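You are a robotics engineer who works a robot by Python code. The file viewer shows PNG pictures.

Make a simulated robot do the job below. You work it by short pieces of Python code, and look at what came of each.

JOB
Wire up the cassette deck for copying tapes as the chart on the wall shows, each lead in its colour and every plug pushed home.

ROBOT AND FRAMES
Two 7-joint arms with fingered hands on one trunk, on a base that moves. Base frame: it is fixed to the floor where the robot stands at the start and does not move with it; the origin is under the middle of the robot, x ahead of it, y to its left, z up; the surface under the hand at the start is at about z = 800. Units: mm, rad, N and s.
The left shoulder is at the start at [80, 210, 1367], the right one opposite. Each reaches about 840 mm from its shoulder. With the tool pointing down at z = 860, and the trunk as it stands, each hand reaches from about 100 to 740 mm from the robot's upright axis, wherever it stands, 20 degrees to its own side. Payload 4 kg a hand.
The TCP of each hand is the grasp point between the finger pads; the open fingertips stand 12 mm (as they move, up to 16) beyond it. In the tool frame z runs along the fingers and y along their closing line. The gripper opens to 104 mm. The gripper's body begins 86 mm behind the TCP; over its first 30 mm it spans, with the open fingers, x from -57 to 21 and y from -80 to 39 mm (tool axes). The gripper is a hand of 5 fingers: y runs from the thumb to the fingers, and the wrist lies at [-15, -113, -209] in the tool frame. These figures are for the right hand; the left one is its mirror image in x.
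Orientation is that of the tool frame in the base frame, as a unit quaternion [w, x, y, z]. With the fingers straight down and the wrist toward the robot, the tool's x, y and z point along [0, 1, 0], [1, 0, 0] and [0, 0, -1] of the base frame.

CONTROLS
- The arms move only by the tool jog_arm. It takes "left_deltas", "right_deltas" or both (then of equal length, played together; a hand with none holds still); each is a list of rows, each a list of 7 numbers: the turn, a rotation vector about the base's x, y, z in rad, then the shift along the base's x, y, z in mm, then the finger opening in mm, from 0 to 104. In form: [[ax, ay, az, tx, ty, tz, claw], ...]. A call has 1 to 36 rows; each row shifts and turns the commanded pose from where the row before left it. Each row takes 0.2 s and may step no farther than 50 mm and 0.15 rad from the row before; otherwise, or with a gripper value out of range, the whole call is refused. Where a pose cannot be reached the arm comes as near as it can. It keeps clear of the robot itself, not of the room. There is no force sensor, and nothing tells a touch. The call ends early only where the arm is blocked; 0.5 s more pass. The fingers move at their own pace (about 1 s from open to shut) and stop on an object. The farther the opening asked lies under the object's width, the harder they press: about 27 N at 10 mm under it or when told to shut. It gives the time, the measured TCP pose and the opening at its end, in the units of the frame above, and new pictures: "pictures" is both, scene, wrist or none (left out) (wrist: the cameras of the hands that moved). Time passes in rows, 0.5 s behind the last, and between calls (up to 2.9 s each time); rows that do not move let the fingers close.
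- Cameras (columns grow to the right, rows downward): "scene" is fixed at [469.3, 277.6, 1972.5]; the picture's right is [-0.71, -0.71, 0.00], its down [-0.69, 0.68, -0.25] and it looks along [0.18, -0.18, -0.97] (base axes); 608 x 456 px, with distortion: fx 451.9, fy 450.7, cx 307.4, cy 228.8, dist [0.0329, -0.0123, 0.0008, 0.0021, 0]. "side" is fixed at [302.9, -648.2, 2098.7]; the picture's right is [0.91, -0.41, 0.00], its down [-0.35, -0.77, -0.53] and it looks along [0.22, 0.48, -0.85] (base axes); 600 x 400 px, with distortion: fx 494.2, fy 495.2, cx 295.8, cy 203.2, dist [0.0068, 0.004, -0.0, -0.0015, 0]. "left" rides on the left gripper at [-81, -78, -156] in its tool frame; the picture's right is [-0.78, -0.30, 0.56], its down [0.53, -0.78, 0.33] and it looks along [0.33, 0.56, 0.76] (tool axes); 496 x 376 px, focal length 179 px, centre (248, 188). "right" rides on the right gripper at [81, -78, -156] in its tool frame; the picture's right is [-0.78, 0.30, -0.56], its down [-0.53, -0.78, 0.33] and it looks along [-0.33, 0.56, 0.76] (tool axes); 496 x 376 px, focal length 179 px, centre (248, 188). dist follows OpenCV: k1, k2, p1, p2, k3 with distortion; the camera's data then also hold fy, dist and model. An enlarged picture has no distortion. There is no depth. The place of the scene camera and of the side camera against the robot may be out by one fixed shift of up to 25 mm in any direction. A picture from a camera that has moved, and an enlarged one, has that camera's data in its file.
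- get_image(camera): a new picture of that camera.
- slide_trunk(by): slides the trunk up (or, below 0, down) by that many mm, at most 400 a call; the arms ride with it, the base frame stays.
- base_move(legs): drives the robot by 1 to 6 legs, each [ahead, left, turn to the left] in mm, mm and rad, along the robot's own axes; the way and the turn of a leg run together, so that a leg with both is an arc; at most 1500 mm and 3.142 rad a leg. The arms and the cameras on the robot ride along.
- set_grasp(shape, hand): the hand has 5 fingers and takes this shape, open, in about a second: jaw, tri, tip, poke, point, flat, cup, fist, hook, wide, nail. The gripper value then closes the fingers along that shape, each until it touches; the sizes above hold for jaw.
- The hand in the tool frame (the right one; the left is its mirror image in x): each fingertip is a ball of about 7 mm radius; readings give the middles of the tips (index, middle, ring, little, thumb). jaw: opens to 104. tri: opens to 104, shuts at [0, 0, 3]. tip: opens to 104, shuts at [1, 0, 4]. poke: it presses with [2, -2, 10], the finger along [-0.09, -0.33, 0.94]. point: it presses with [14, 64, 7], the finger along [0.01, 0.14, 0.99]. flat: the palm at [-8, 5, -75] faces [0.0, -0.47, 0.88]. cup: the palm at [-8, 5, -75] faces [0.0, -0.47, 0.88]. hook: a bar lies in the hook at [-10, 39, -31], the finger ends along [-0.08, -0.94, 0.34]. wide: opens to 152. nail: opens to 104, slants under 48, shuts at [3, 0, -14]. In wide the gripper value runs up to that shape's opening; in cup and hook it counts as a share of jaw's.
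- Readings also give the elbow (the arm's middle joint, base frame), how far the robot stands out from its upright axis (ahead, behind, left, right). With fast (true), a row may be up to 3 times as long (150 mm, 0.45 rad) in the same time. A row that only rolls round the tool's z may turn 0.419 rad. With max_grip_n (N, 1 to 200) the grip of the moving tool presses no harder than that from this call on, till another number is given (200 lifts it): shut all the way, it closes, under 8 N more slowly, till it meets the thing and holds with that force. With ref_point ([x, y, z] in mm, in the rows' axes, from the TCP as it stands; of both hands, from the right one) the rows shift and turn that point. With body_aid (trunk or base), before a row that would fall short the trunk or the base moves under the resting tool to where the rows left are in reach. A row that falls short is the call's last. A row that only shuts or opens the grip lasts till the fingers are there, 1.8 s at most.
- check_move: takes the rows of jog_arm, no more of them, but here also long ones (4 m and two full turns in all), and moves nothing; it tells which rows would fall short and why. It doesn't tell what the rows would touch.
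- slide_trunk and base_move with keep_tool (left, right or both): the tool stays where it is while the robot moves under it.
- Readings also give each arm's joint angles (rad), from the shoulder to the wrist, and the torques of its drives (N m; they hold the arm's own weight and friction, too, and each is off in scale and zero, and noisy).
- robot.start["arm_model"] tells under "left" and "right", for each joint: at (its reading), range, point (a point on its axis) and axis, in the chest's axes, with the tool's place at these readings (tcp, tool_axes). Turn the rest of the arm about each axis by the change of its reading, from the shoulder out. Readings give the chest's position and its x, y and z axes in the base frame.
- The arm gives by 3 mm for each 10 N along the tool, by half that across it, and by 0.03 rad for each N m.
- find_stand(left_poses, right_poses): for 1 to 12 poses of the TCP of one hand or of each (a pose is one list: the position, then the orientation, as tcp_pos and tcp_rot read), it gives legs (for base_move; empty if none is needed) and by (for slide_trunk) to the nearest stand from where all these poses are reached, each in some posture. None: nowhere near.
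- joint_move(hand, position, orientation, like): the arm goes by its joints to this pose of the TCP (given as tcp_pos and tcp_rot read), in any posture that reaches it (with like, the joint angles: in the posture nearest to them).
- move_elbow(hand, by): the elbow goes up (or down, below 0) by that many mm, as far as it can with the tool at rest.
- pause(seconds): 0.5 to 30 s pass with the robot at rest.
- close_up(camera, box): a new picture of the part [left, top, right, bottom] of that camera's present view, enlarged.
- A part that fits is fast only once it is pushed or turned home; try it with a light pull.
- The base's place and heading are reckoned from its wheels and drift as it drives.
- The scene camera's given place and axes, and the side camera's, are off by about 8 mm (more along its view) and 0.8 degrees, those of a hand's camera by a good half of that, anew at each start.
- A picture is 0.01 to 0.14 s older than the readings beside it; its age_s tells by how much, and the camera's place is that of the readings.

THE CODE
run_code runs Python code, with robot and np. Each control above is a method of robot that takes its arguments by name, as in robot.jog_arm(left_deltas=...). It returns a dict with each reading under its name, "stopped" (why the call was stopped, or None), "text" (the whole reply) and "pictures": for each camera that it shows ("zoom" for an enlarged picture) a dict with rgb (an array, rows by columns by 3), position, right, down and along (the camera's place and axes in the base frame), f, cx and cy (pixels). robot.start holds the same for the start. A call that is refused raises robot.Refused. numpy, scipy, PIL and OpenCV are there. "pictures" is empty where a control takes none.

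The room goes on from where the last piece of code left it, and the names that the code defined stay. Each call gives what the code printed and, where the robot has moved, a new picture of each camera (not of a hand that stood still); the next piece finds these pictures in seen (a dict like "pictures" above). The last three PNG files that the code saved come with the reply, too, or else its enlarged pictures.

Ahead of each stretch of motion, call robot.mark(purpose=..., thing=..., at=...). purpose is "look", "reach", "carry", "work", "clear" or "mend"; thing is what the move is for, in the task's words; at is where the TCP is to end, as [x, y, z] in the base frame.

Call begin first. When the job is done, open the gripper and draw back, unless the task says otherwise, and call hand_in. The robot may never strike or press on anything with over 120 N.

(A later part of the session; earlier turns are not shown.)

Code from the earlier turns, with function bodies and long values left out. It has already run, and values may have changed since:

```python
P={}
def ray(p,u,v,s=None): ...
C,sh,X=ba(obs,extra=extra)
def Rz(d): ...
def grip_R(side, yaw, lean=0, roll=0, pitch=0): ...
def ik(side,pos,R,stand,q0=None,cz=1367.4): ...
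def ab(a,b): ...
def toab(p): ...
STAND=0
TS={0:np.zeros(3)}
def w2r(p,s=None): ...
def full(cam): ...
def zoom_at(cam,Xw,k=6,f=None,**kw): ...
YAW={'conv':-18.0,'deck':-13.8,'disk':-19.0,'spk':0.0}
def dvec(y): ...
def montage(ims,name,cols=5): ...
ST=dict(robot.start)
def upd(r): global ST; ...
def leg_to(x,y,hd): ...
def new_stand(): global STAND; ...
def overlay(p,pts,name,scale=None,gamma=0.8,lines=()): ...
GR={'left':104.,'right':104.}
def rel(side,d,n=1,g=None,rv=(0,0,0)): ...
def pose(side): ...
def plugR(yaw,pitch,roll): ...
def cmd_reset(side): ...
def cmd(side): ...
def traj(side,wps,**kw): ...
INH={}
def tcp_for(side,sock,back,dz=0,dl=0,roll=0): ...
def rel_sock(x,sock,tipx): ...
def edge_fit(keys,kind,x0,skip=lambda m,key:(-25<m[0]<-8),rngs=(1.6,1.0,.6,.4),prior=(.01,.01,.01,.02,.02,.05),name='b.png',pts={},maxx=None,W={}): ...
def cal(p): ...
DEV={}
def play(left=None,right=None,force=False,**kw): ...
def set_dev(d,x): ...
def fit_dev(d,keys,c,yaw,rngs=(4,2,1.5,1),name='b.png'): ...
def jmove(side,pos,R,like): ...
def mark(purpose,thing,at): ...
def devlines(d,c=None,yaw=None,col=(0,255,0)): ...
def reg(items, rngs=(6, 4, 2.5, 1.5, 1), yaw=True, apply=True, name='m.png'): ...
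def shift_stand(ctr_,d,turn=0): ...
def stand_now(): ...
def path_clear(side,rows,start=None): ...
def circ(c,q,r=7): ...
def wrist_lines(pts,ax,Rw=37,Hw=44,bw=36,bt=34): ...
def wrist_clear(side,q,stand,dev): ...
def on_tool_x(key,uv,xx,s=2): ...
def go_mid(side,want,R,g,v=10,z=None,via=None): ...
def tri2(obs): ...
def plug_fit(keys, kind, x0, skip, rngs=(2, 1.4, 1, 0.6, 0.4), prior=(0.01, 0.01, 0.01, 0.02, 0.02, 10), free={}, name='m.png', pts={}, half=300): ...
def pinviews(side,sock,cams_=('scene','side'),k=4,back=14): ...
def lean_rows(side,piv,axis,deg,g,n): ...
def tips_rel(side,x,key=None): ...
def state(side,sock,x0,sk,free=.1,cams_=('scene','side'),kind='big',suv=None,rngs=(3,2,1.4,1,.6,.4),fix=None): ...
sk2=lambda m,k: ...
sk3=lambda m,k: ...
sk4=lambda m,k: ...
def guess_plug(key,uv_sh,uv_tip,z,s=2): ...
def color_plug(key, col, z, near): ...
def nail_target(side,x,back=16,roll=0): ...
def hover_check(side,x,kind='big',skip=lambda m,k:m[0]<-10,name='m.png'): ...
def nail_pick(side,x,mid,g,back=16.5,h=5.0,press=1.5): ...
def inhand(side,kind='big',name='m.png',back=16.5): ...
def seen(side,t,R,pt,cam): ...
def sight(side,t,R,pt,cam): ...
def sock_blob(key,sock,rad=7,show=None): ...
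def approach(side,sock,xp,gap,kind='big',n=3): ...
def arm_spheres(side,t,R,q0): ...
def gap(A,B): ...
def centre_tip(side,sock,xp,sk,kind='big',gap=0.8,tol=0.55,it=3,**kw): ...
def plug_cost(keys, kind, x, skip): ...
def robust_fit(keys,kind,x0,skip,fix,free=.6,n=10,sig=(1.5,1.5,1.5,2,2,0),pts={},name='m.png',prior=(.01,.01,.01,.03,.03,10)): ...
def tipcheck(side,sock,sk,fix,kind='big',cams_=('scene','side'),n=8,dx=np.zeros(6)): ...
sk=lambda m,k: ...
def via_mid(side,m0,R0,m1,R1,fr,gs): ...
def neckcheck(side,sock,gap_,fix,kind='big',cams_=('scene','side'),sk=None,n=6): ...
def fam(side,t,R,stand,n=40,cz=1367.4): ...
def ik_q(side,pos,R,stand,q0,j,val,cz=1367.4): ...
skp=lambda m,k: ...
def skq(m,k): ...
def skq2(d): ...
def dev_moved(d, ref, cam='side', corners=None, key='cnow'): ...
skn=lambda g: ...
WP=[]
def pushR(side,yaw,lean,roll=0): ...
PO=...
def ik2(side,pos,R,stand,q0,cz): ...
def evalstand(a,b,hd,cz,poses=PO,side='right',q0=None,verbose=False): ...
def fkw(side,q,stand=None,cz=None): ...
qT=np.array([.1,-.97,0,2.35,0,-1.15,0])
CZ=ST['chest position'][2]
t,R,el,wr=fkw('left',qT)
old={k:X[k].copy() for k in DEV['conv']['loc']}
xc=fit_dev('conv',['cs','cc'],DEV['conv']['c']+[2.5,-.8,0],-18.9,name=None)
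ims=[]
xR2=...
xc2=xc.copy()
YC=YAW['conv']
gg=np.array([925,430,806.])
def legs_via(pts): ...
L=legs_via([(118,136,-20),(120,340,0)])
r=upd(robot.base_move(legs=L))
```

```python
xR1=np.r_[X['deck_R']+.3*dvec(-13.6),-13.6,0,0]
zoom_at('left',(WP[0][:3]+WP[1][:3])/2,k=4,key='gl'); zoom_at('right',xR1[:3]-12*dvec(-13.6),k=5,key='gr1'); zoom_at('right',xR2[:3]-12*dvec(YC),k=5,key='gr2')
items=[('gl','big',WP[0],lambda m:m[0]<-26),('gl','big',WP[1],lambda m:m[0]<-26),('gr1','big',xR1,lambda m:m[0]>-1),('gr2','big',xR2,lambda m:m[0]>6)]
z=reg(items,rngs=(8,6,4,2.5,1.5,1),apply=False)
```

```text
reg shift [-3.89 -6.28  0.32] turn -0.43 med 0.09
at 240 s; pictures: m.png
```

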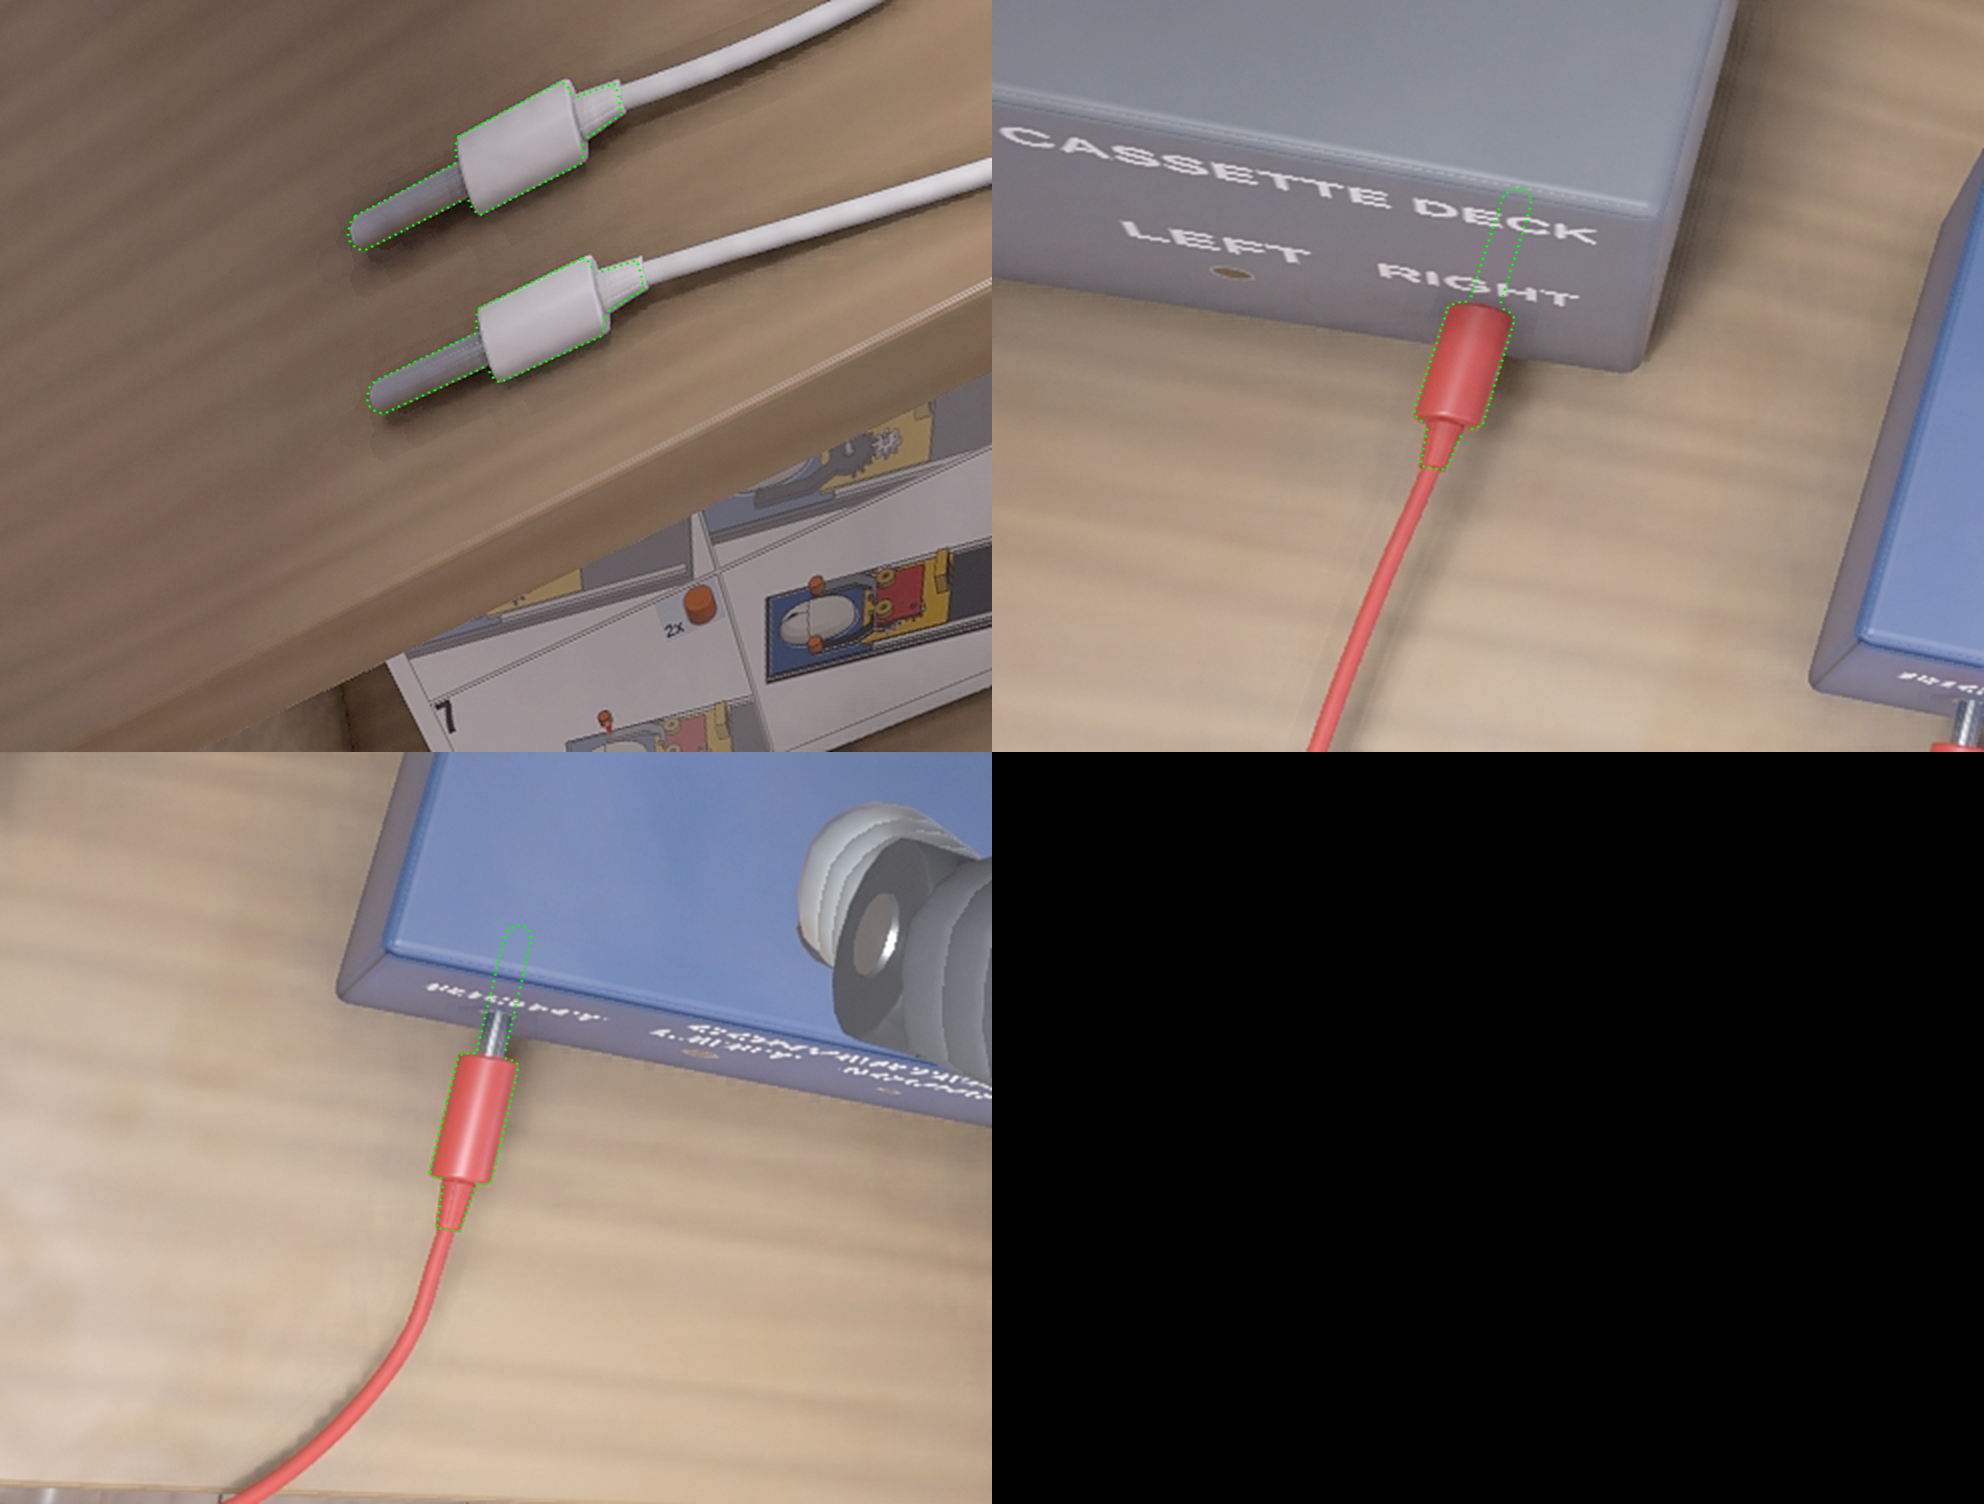

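```python
ctr_=np.mean([i[2][:3] for i in items],0); shift_stand(ctr_,[z[0],z[1],0],z[3]); cmd_reset('left'); cmd_reset('right'); print(stand_now())
xw=WP[1].copy(); xw[2]=807.6
tp,Rp_=nail_target('right',xw,back=17)
mark('reach','white plug for converter LEFT',tp)
r=upd(robot.set_grasp(shape='nail',hand='right')); GR['right']=ST['right_gripper_width']; print(GR['right']); cmd_reset('right')
t0,R0=cmd('right')
rows=traj('right',[(np.r_[(t0*.35+tp*.65)[:2]+[-15,0],985],Rp_,30),(tp+[-3,-2,70],Rp_,21),(tp+[0,0,19],Rp_,20.5)],v=42)
path_clear('right',rows); print(len(rows), robot.check_move(right_deltas=rows)['text'][:300])
```

```text
[np.float64(193.2341894100438), np.float64(298.0981606816649), np.float64(0.8228820689387072)]
92.4
clearance {'deck': 50} q [-0.99  0.5   0.25  0.79 -0.79 -1.1   1.42]
14 every row is in reach
right fingertips at the last pose, as now bent (base frame): [[717.0, 370.0, 817.0], [655.0, 382.0, 866.0], [647.0, 368.0, 874.0], [641.0, 358.0, 880.0], [605.0, 409.0, 818.0]]
at 244 s; pictures: scene, right, side
```

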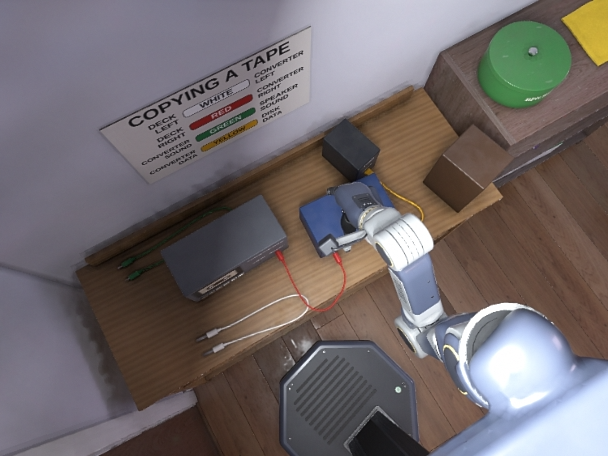

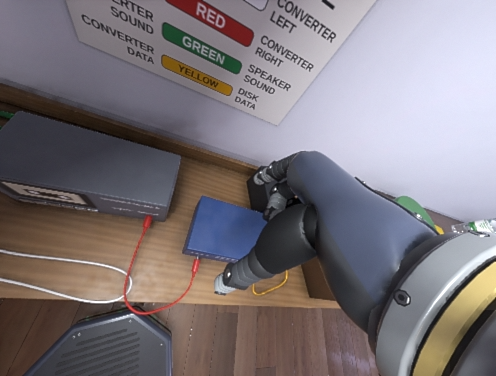

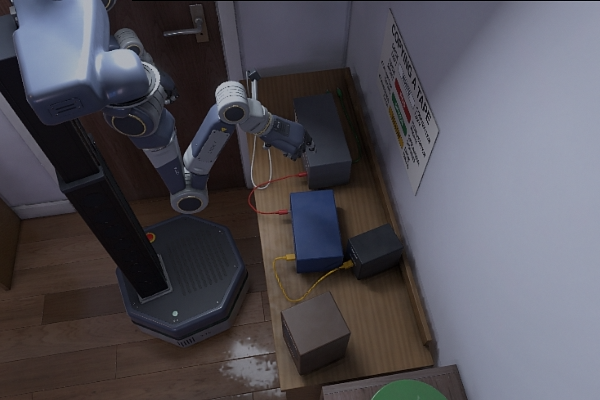

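```python
r=play(right=rows)
xx,mid=hover_check('right',xw)
print(np.array(ST['right_fingertips']))
```

```text
right at [656.11 390.81 818.4 ] err [ 1.23  0.98 -0.5 ] [1. 0. 2.] w 21.3 q [-0.52  0.56 -0.76  0.8  -0.29 -1.23  1.64]
  v_right 119 med|e| 0.05;
fit [658.49 408.12 807.6   70.76   0.01  -0.  ]
index [-15.02 -21.78  23.89] thumb [-15.06  14.22  25.62] mid [-15.04  -3.78  24.76]
[[  1.8  17.8 -13.6]
 [ -8.8  -4.1 -47.6]
 [-24.5  -7.9 -54.6]
 [-36.4  -8.4 -61.1]
 [  1.8 -18.2 -15.3]]
at 249 s; pictures: scene, right, side, m.png
```

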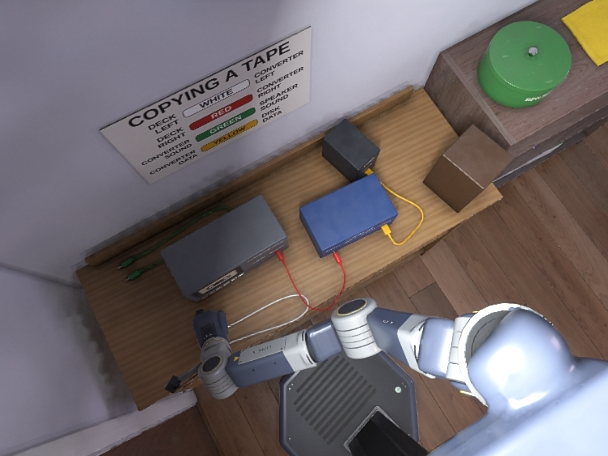

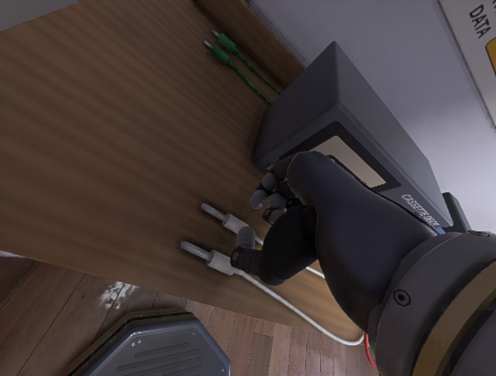

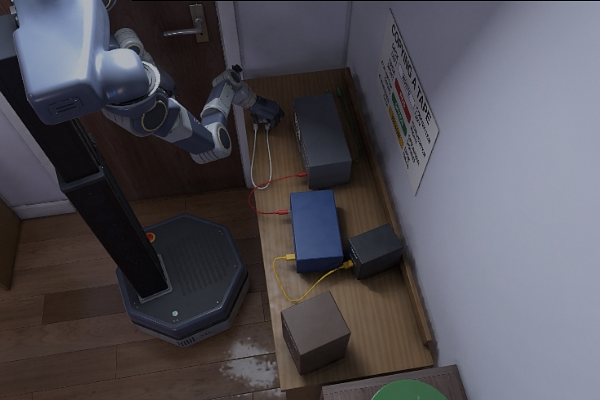

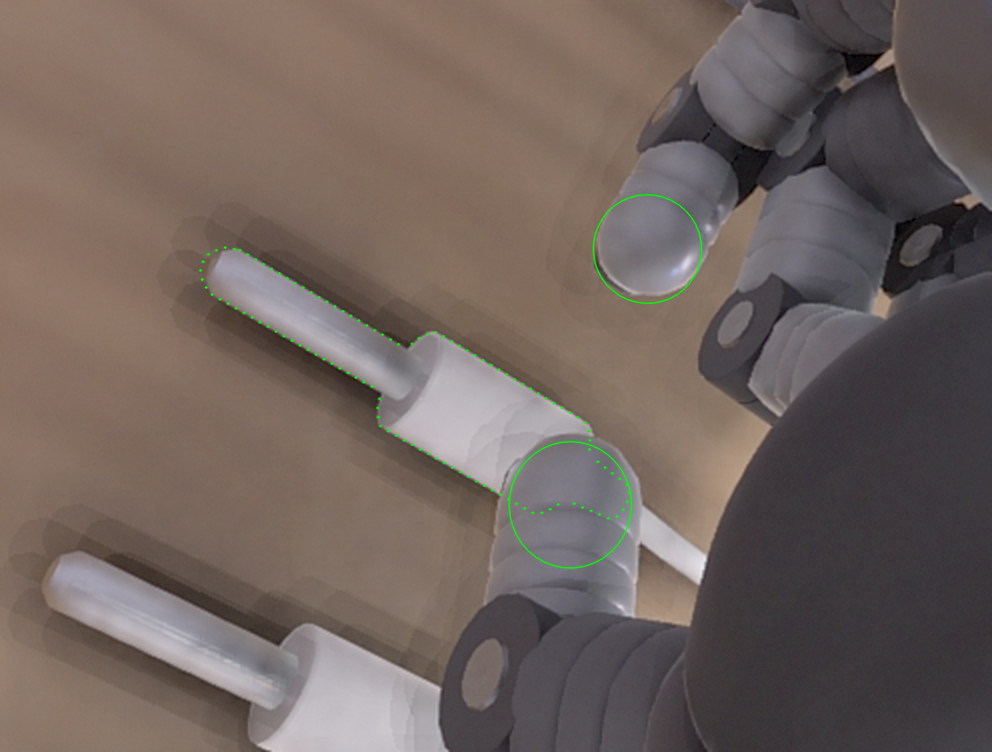

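```python
xq=xx.copy(); t0,R0=cmd('right')
d=Rz(xq[3])@(np.array([-17.0,0.3,3.5])-mid)
rows=traj('right',[(t0+d*[1,1,.35],R0,20.5),(t0+d,R0,20.5)],v=9)
r=play(right=rows,blend=0); e=pose('right')[0][2]-cmd('right')[0][2]; print('above aim',e)
xx2,mid2=hover_check('right',xq,skip=lambda m,k:m[0]<-8)
```

```text
right at [651.36 389.73 801.26] err [0.61 0.11 3.77] [3. 3. 4.] w 21.2 q [-0.55  0.56 -0.76  0.73 -0.29 -1.17  1.68]
above aim 2.4271734671065133
  v_right 111 med|e| 0.03;
fit [657.95 407.01 807.6   70.95   0.01  -0.  ]
index [-17.06 -17.97   5.84] thumb [-16.56  17.93   7.31] mid [-16.81  -0.02   6.58]
at 250 s; pictures: scene, right, side, m.png
```

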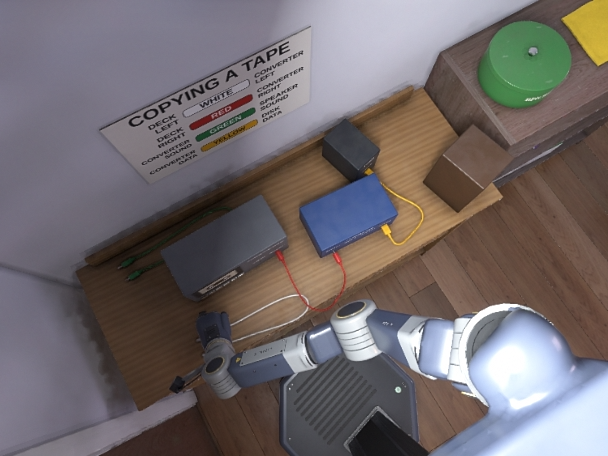

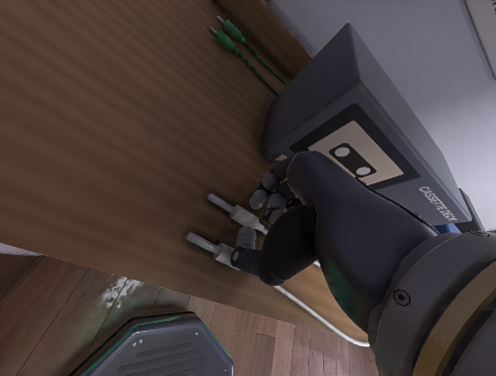

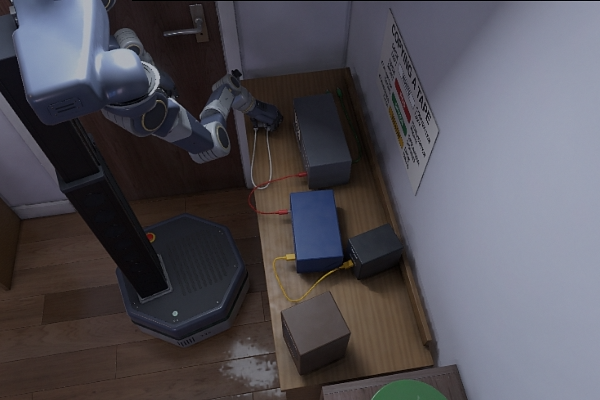

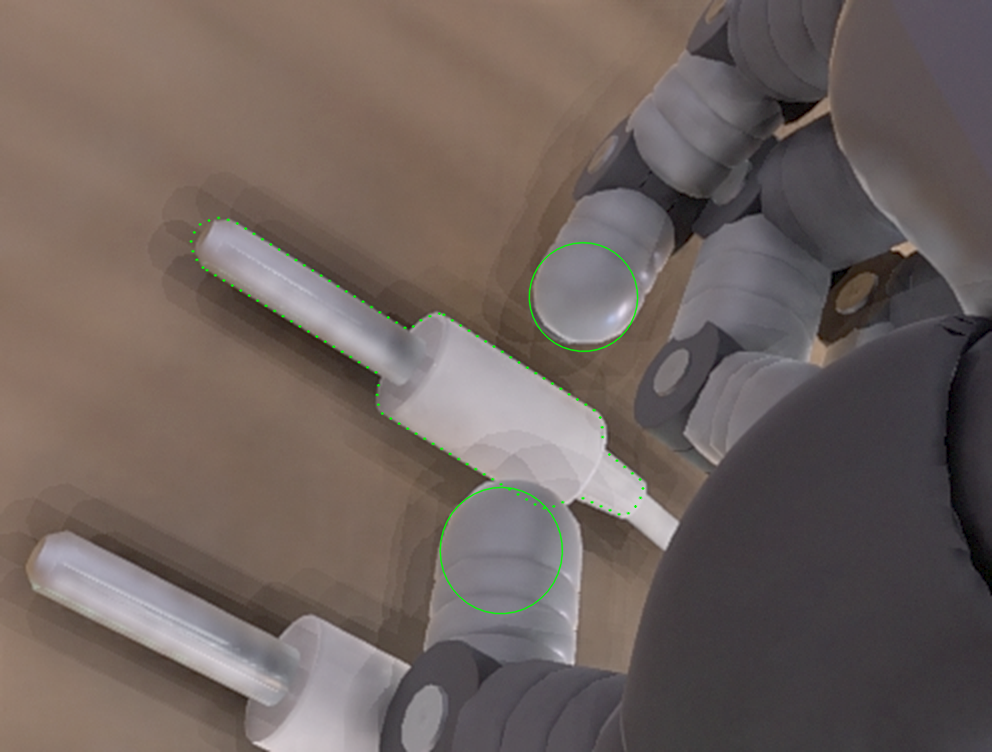

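```python
zoom_at('right',(WP[0][:3]+WP[1][:3])/2,k=4,scale=2,key='v2')
A=[edge_fit(['v2'],'big',np.r_[w[:2]+[-3,-1.3],807.6,w[3:]],skip=lambda m,k:m[0]<-6 or m[0]>26,prior=(.01,.01,30,.05,3,3),name=None,rngs=(3,2,1,.6,.4)) for w in WP]
print('spacing',Rz(-70.8)@(A[0][:3]-A[1][:3]),Rz(-70.8)@(WP[0][:3]-WP[1][:3]))
zoom_at('left',(WP[0][:3]+WP[1][:3])/2-12*dvec(70.8),k=6,scale=2,key='v3')
zoom_at('side',(WP[0][:3]+WP[1][:3])/2-12*dvec(70.8),k=6,scale=2,key='v4')
montage([overlay(P[k],{},None,scale=1.6,gamma=.55) for k in('v3','v4')],'m.png',2)
```

```text
v2 94 med|e| 0.03;
fit [620.74 420.17 807.6   70.84   0.05  -0.  ]
  v2 93 med|e| 0.03;
fit [657.97 407.1  807.6   70.93   0.    -0.  ]
spacing [ 0.1  39.46  0.  ] [-0.01 39.99 -0.15]
at 250 s; pictures: m.png
```

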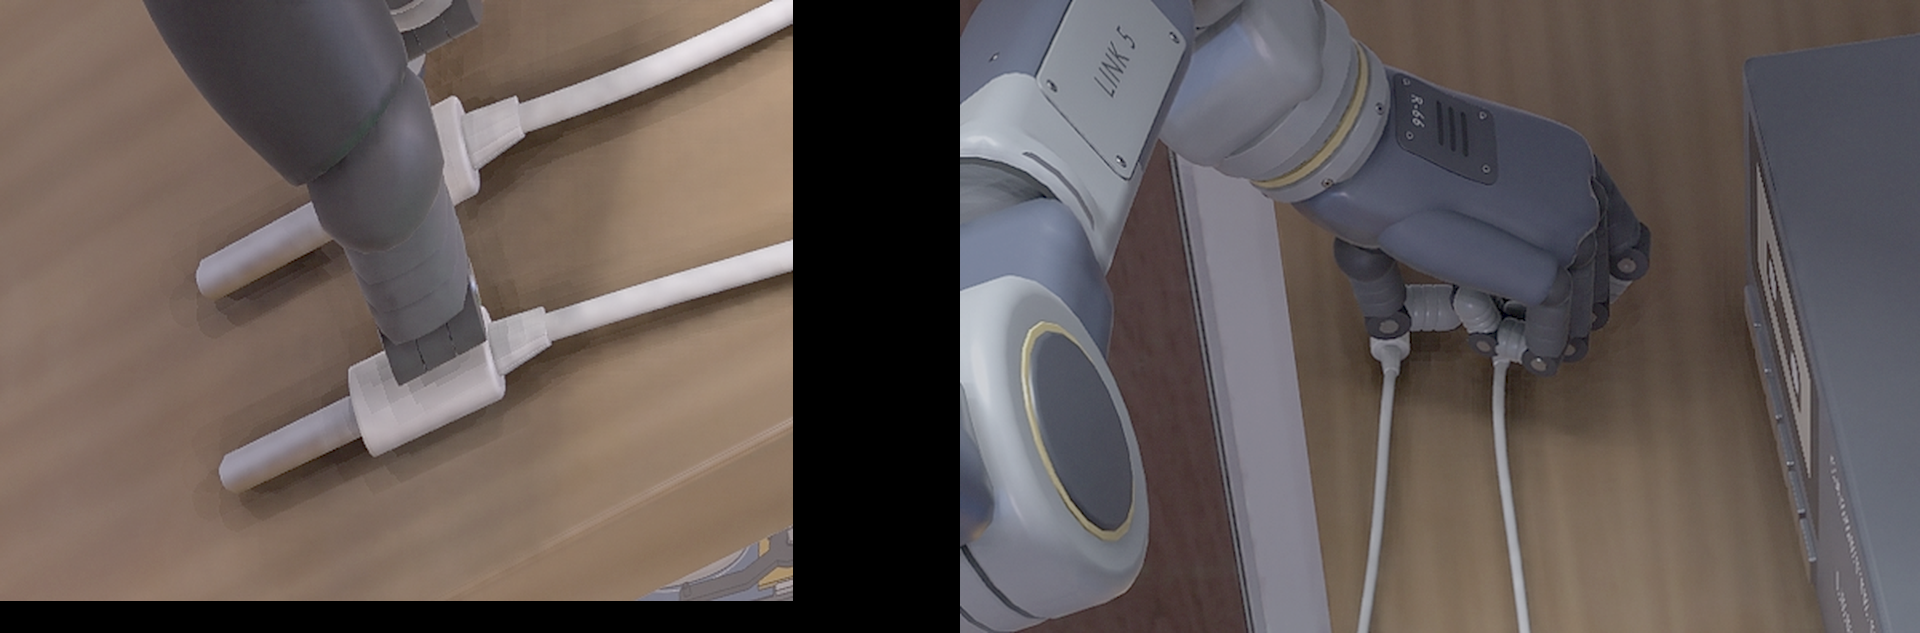

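```python
piv=np.r_[xx2[:2],806.5]-17*dvec(70.9)
rows=lean_rows('right',piv,dvec(70.9),7,18,3)
r=play(right=rows,blend=0); print('above aim',pose('right')[0][2]-cmd('right')[0][2])
zoom_at('right',(WP[0][:3]+WP[1][:3])/2,k=4,scale=2,key='v2')
A=[edge_fit(['v2'],'big',np.r_[w[:2]+[-2,-1],805.8,w[3:]],skip=lambda m,k:m[0]<-6 or m[0]>26,prior=(.01,.01,30,.05,3,3),name=None,rngs=(3,2,1,.6,.4)) for w in WP]
print('spacing',Rz(-70.8)@(A[0][:3]-A[1][:3]))
xx2,mid2=hover_check('right',A[1],skip=lambda m,k:m[0]<-8)
```

```text
right at [649.08 390.2  797.53] err [-0.64  0.23 -0.17] [-3. -4.  6.] w 18.9 q [-0.52  0.58 -0.71  0.73 -0.18 -1.15  1.56]
above aim -0.9366559901840219
  v2 93 med|e| 0.04;
fit [620.85 420.97 805.8   70.91   0.05  -0.  ]
  v2 94 med|e| 0.08;
fit [658.22 407.84 805.8   70.83   0.    -0.  ]
spacing [ 0.11 39.61  0.  ]
  v_right 117 med|e| 0.08;
fit [658.18 407.73 805.81  70.86   0.01  -0.  ]
index [-15.07 -15.54   3.16] thumb [-16.78  18.34   7.87] mid [-15.92   1.4    5.52]
at 252 s; pictures: scene, right, side, m.png
```

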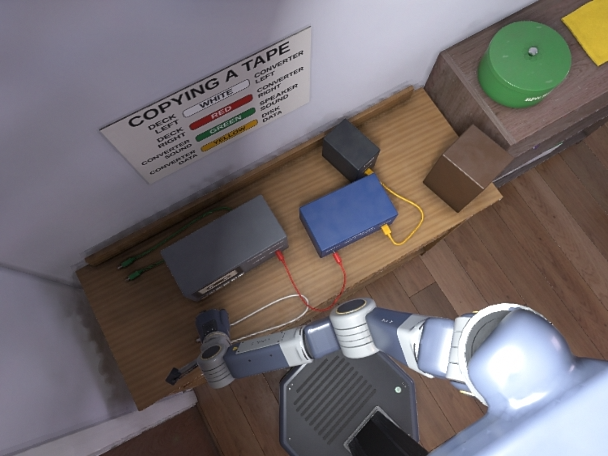

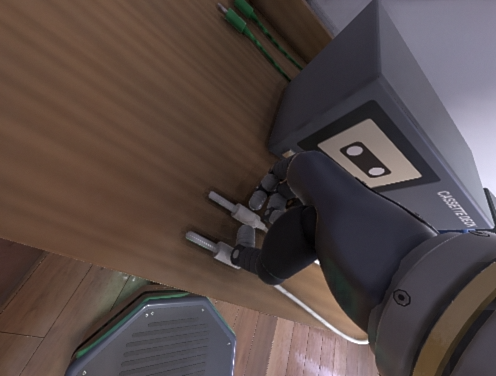

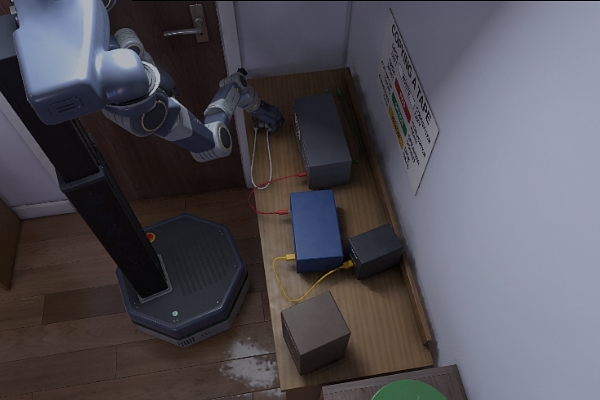

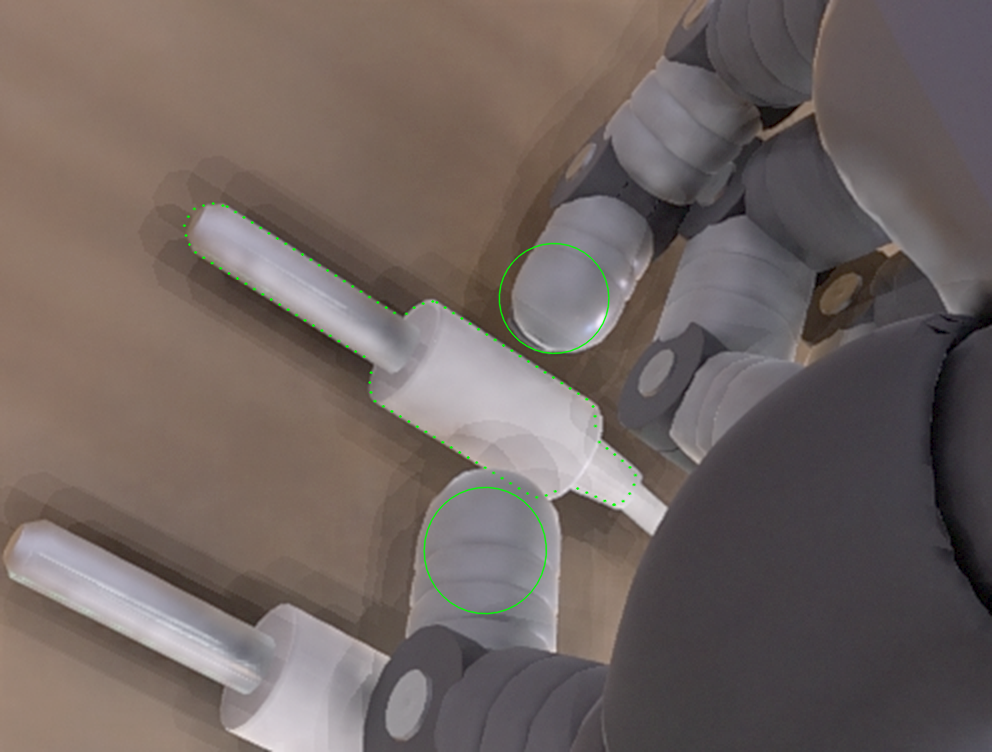

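```python
play(right=rel('right',Rz(70.9)@np.array([-.5,-.8,-1.0]),1,g=18),blend=0)
play(right=rel('right',[0,0,0],1,g=0),max_grip_n=5,blend=0)
mark('carry','white plug to converter LEFT',PO['convL2'][0])
play(right=rel('right',[0,0,24],3,g=0),blend=0.3)
xi=inhand('right')
```

```text
right at [649.25 389.96 796.9 ] err [-1.06  0.72  0.2 ] [-4. -4.  6.] w 18.4 q [-0.52  0.58 -0.71  0.73 -0.18 -1.15  1.56]
right at [649.7  389.02 797.54] err [-0.61 -0.21  0.84] [-4. -4.  5.] w 9.5 q [-0.52  0.58 -0.71  0.73 -0.18 -1.15  1.56]
right at [648.99 389.08 820.7 ] err [-1.32 -0.16 -0.  ] [-6. -4.  3.] w 8.8 q [-0.48  0.56 -0.7   0.84 -0.19 -1.23  1.52]
  v_right 122 med|e| 0.01;
fit [655.31 408.2  833.66  70.7    1.18   0.  ]
index [-17.14 -13.5   -0.86] thumb [-17.31  11.31   3.91] mid [-17.23  -1.09   1.53]
in hand [ 20.37  -2.19 -12.8 ] w 8.8
at 255 s; pictures: scene, right, side, m.png
```

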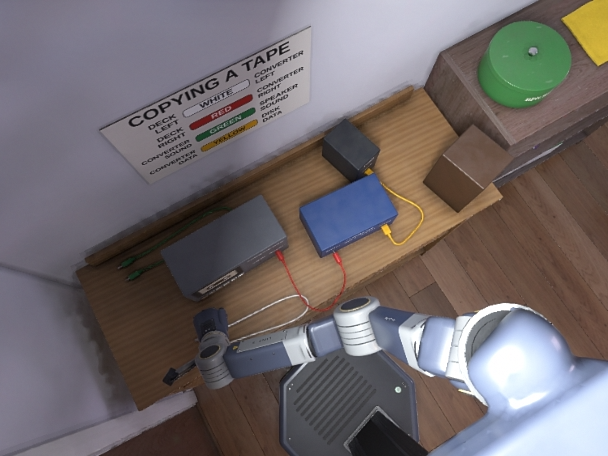

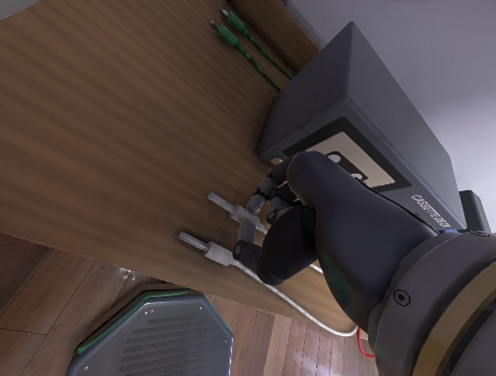

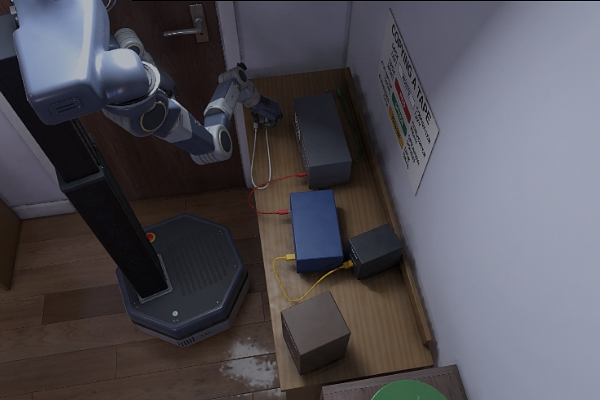

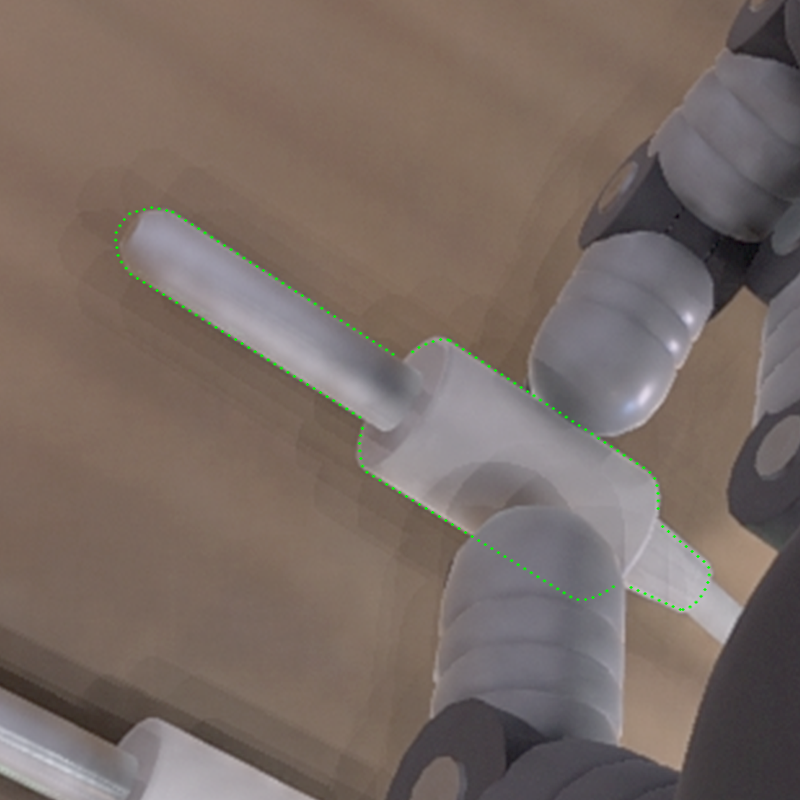

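```python
INH['right']=(INH['right'][0],pose('right')[1].T@plugR(xi[3],xi[4],7))
P['p_scene']=full('scene'); P['p_side']=full('side')
for ro in(6,12,18,24):
    t1,R1=tcp_for('right','conv_L',32,roll=ro)
    print(ro,[[round(sight('right',t1,R1,X['conv_L']-b*dvec(YC),c)) for b in(0,15,30)] for c in('scene','side')])
t1,R1=tcp_for('right','conv_L',35.5,roll=13)
def W(a,b,z): return np.r_[ab(a,b)[:2],z]
gR=lambda y,ro:grip_R('right',y,0,ro)
wps=[(W(535,540,940),gR(68,8),0),(W(530,490,1050),gR(55,9),0),(W(518,330,1030),gR(15,11),0),(W(500,185,930),gR(-13,13),0),(t1-7*dvec(YC)+[0,0,22],R1,0),(t1,R1,0)]
rows=traj('right',wps,v=34,w=.11); path_clear('right',rows); print(len(rows),robot.check_move(right_deltas=rows)['text'][:200])
```

```text
6 [[7, -3, -14], [27, 13, -1]]
12 [[-6, -13, -24], [27, 13, -1]]
18 [[-17, -28, -39], [29, 15, 3]]
24 [[-9, -17, -21], [32, 19, 9]]
clearance {'conv': 37, 'deck': 46} q [-1.26  0.6   2.07  1.56 -0.98 -1.19  1.32]
24 every row is in reach
right fingertips at the last pose, as now bent (base frame): [[520.0, -13.0, 839.0], [511.0, -6.0, 886.0], [497.0, 1.0, 893.0], [485.0, 3.0, 899.0], [528.0, 9.0, 847.0]]
at 255 s; pictures: scene, side
```

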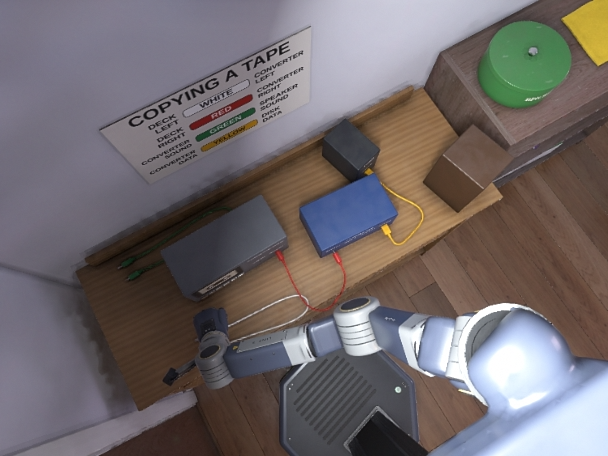

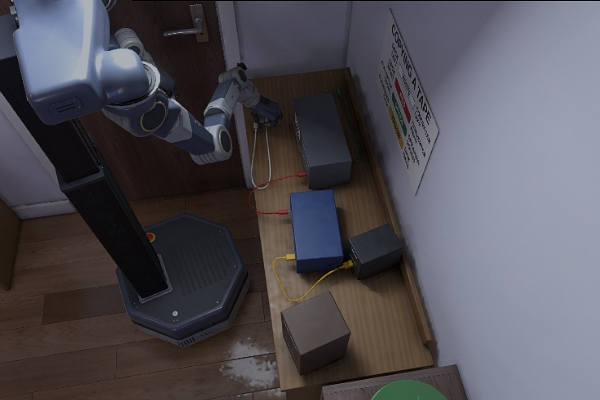

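```python
t1,R1=tcp_for('right','conv_L',35.5,roll=6)
wps=[(W(535,540,940),gR(68,7),0),(W(530,490,1050),gR(55,7),0)]
rows=traj('right',wps,v=34,w=.11); r=play(right=rows)
zoom_at('side',[560,260,830],k=3,key='a1'); zoom_at('scene',[560,260,830],k=2.5,key='a2')
montage([overlay(P[k],{},None,scale=1.3,gamma=.6) for k in('a1','a2')],'m.png',2)
```

```text
right at [ 633.91  342.02 1052.62] err [-1.9   0.34  2.62] [-0.  3. -2.] w 8.8 q [-0.62  0.6  -0.25  1.51 -0.41 -2.    1.26]
at 257 s; pictures: scene, right, side, m.png
```

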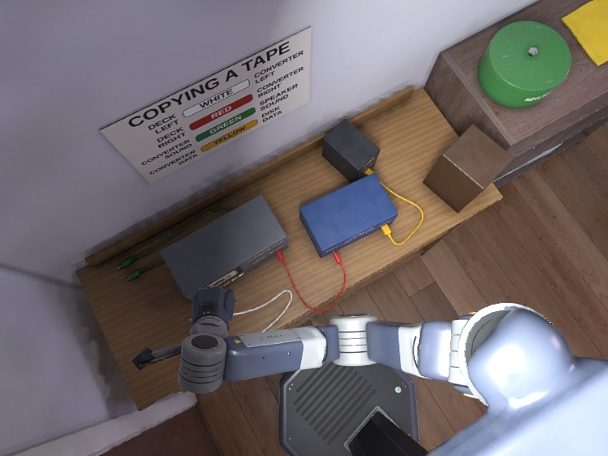

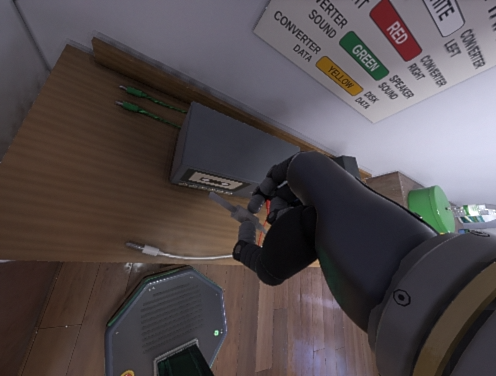

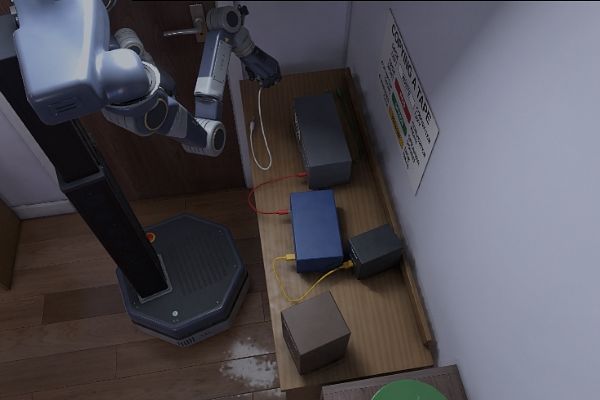

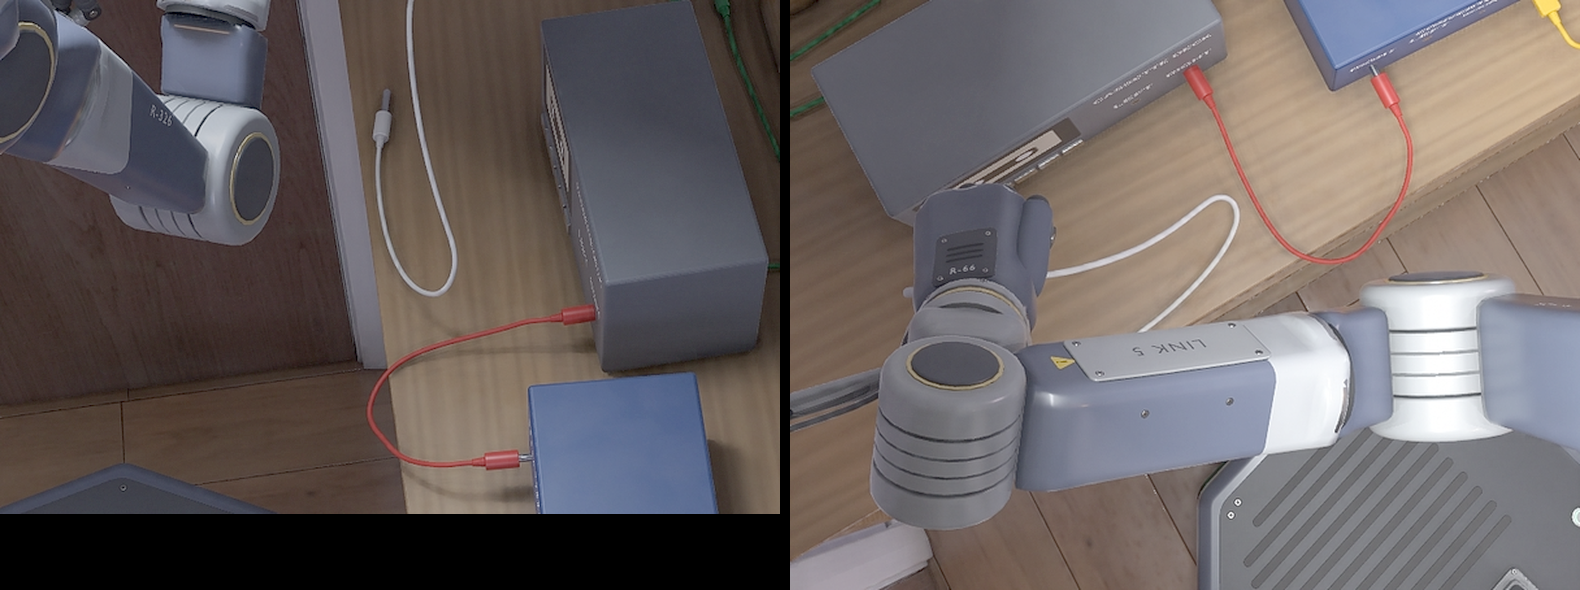

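```python
def white_free(near,yaw0,cams_=('side',),name='m.png',kind='big',z=806.2,rngs=(12,8,5,3,2,1,.6)):
    ks=[]
    for c in cams_:
        if zoom_at(c,near,k=5,key='wf_'+c) is not None: ks.append('wf_'+c)
    return edge_fit(ks,kind,np.r_[near[:2],z,yaw0,0,0],skip=lambda m,k:m[0]<-26,prior=(.01,.01,1,.003,1,3),name=name,rngs=rngs)
q=cal(P['a1']); 
def onz(q,u,v,z):
    a,d=ray(q,u,v,1); return a+d*(z-a[2])/d[2]
s_=onz(q,384/1.3,113/1.3,806); t_=onz(q,387/1.3,90/1.3,806); print(toab(s_),toab(t_))
for uv in((356,113),(372,250),(385,340)): print('edge',toab(onz(q,uv[0]/1.3,uv[1]/1.3,800)))
xf=white_free(s_,np.degrees(np.arctan2(*(t_-s_)[1::-1])),('side','right')); print(toab(xf[:3]))
```

```text
[489.38 570.13] [495.29 596.56]
edge [464.84 579.64]
edge [461.02 425.12]
edge [460.74 330.95]
  wf_side 115 med|e| 0.09;  wf_right 198 med|e| 0.07;
fit [612.8  425.01 801.59  62.49   0.     0.  ]
[486.87 564.91]
at 257 s; pictures: m.png
```

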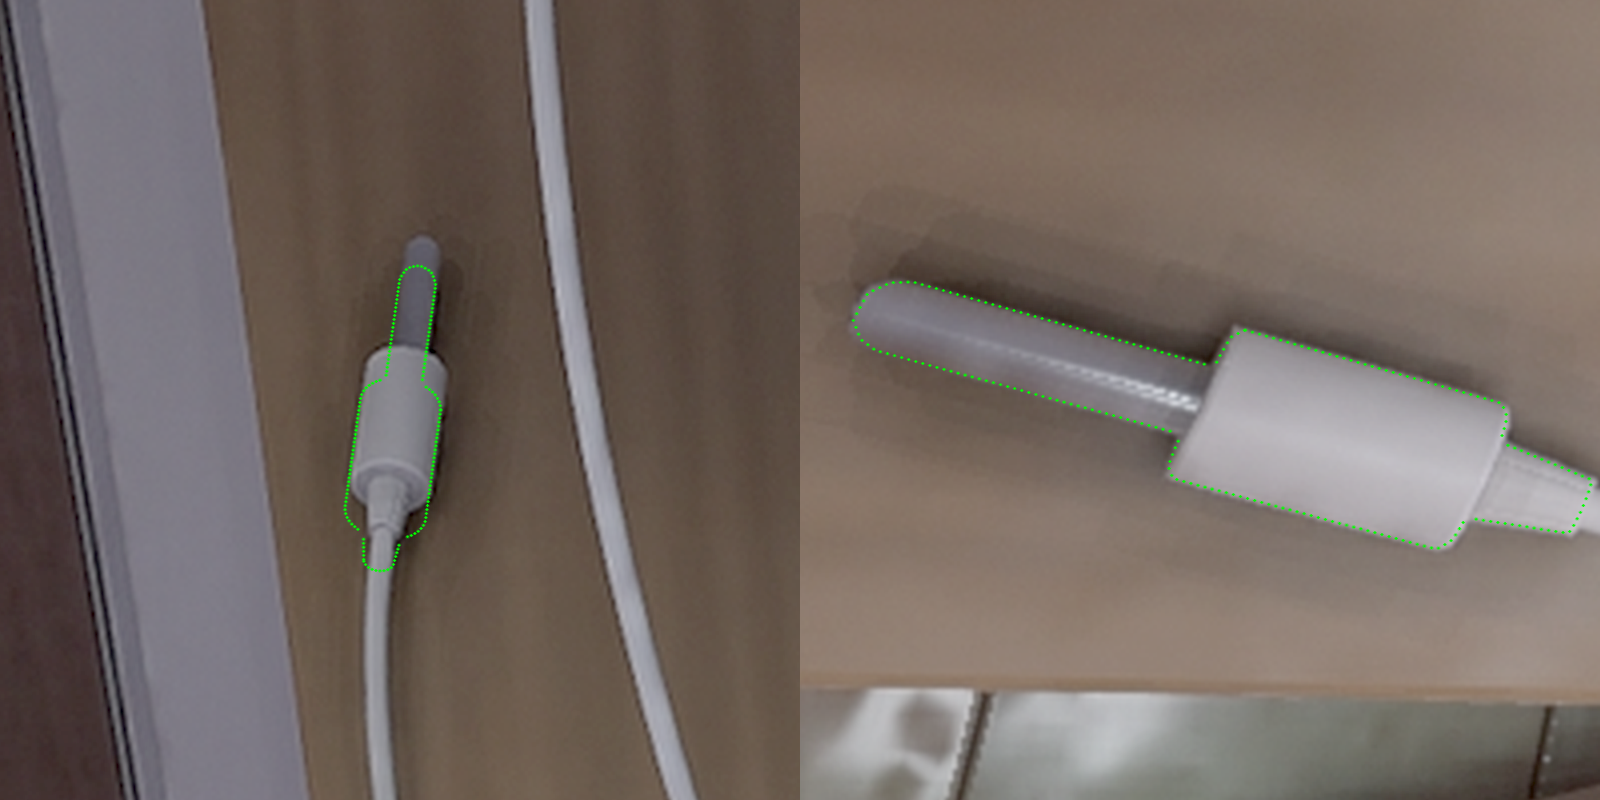

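```python
wps=[(W(522,380,1052),gR(55,7),0),(W(560,270,1045),gR(45,7),0)]
rows=traj('right',wps,v=32,w=.11); path_clear('right',rows); r=play(right=rows)
def look2(c=[590,260,830]):
    zoom_at('side',c,k=2.6,key='a1'); zoom_at('scene',c,k=2.2,key='a2')
    montage([overlay(P[k],{},None,scale=1.3,gamma=.6) for k in('a1','a2')],'m.png',2)
look2()
```

```text
clearance {} q [-1.36  1.21  1.76  2.   -1.24 -1.04  0.15]
right at [ 610.34  121.06 1045.19] err [ 0.58 -0.13  0.19] [-0. -5.  5.] w 8.8 q [-0.36  0.21  0.08  2.   -0.51 -1.9   0.83]
at 259 s; pictures: scene, right, side, m.png
```

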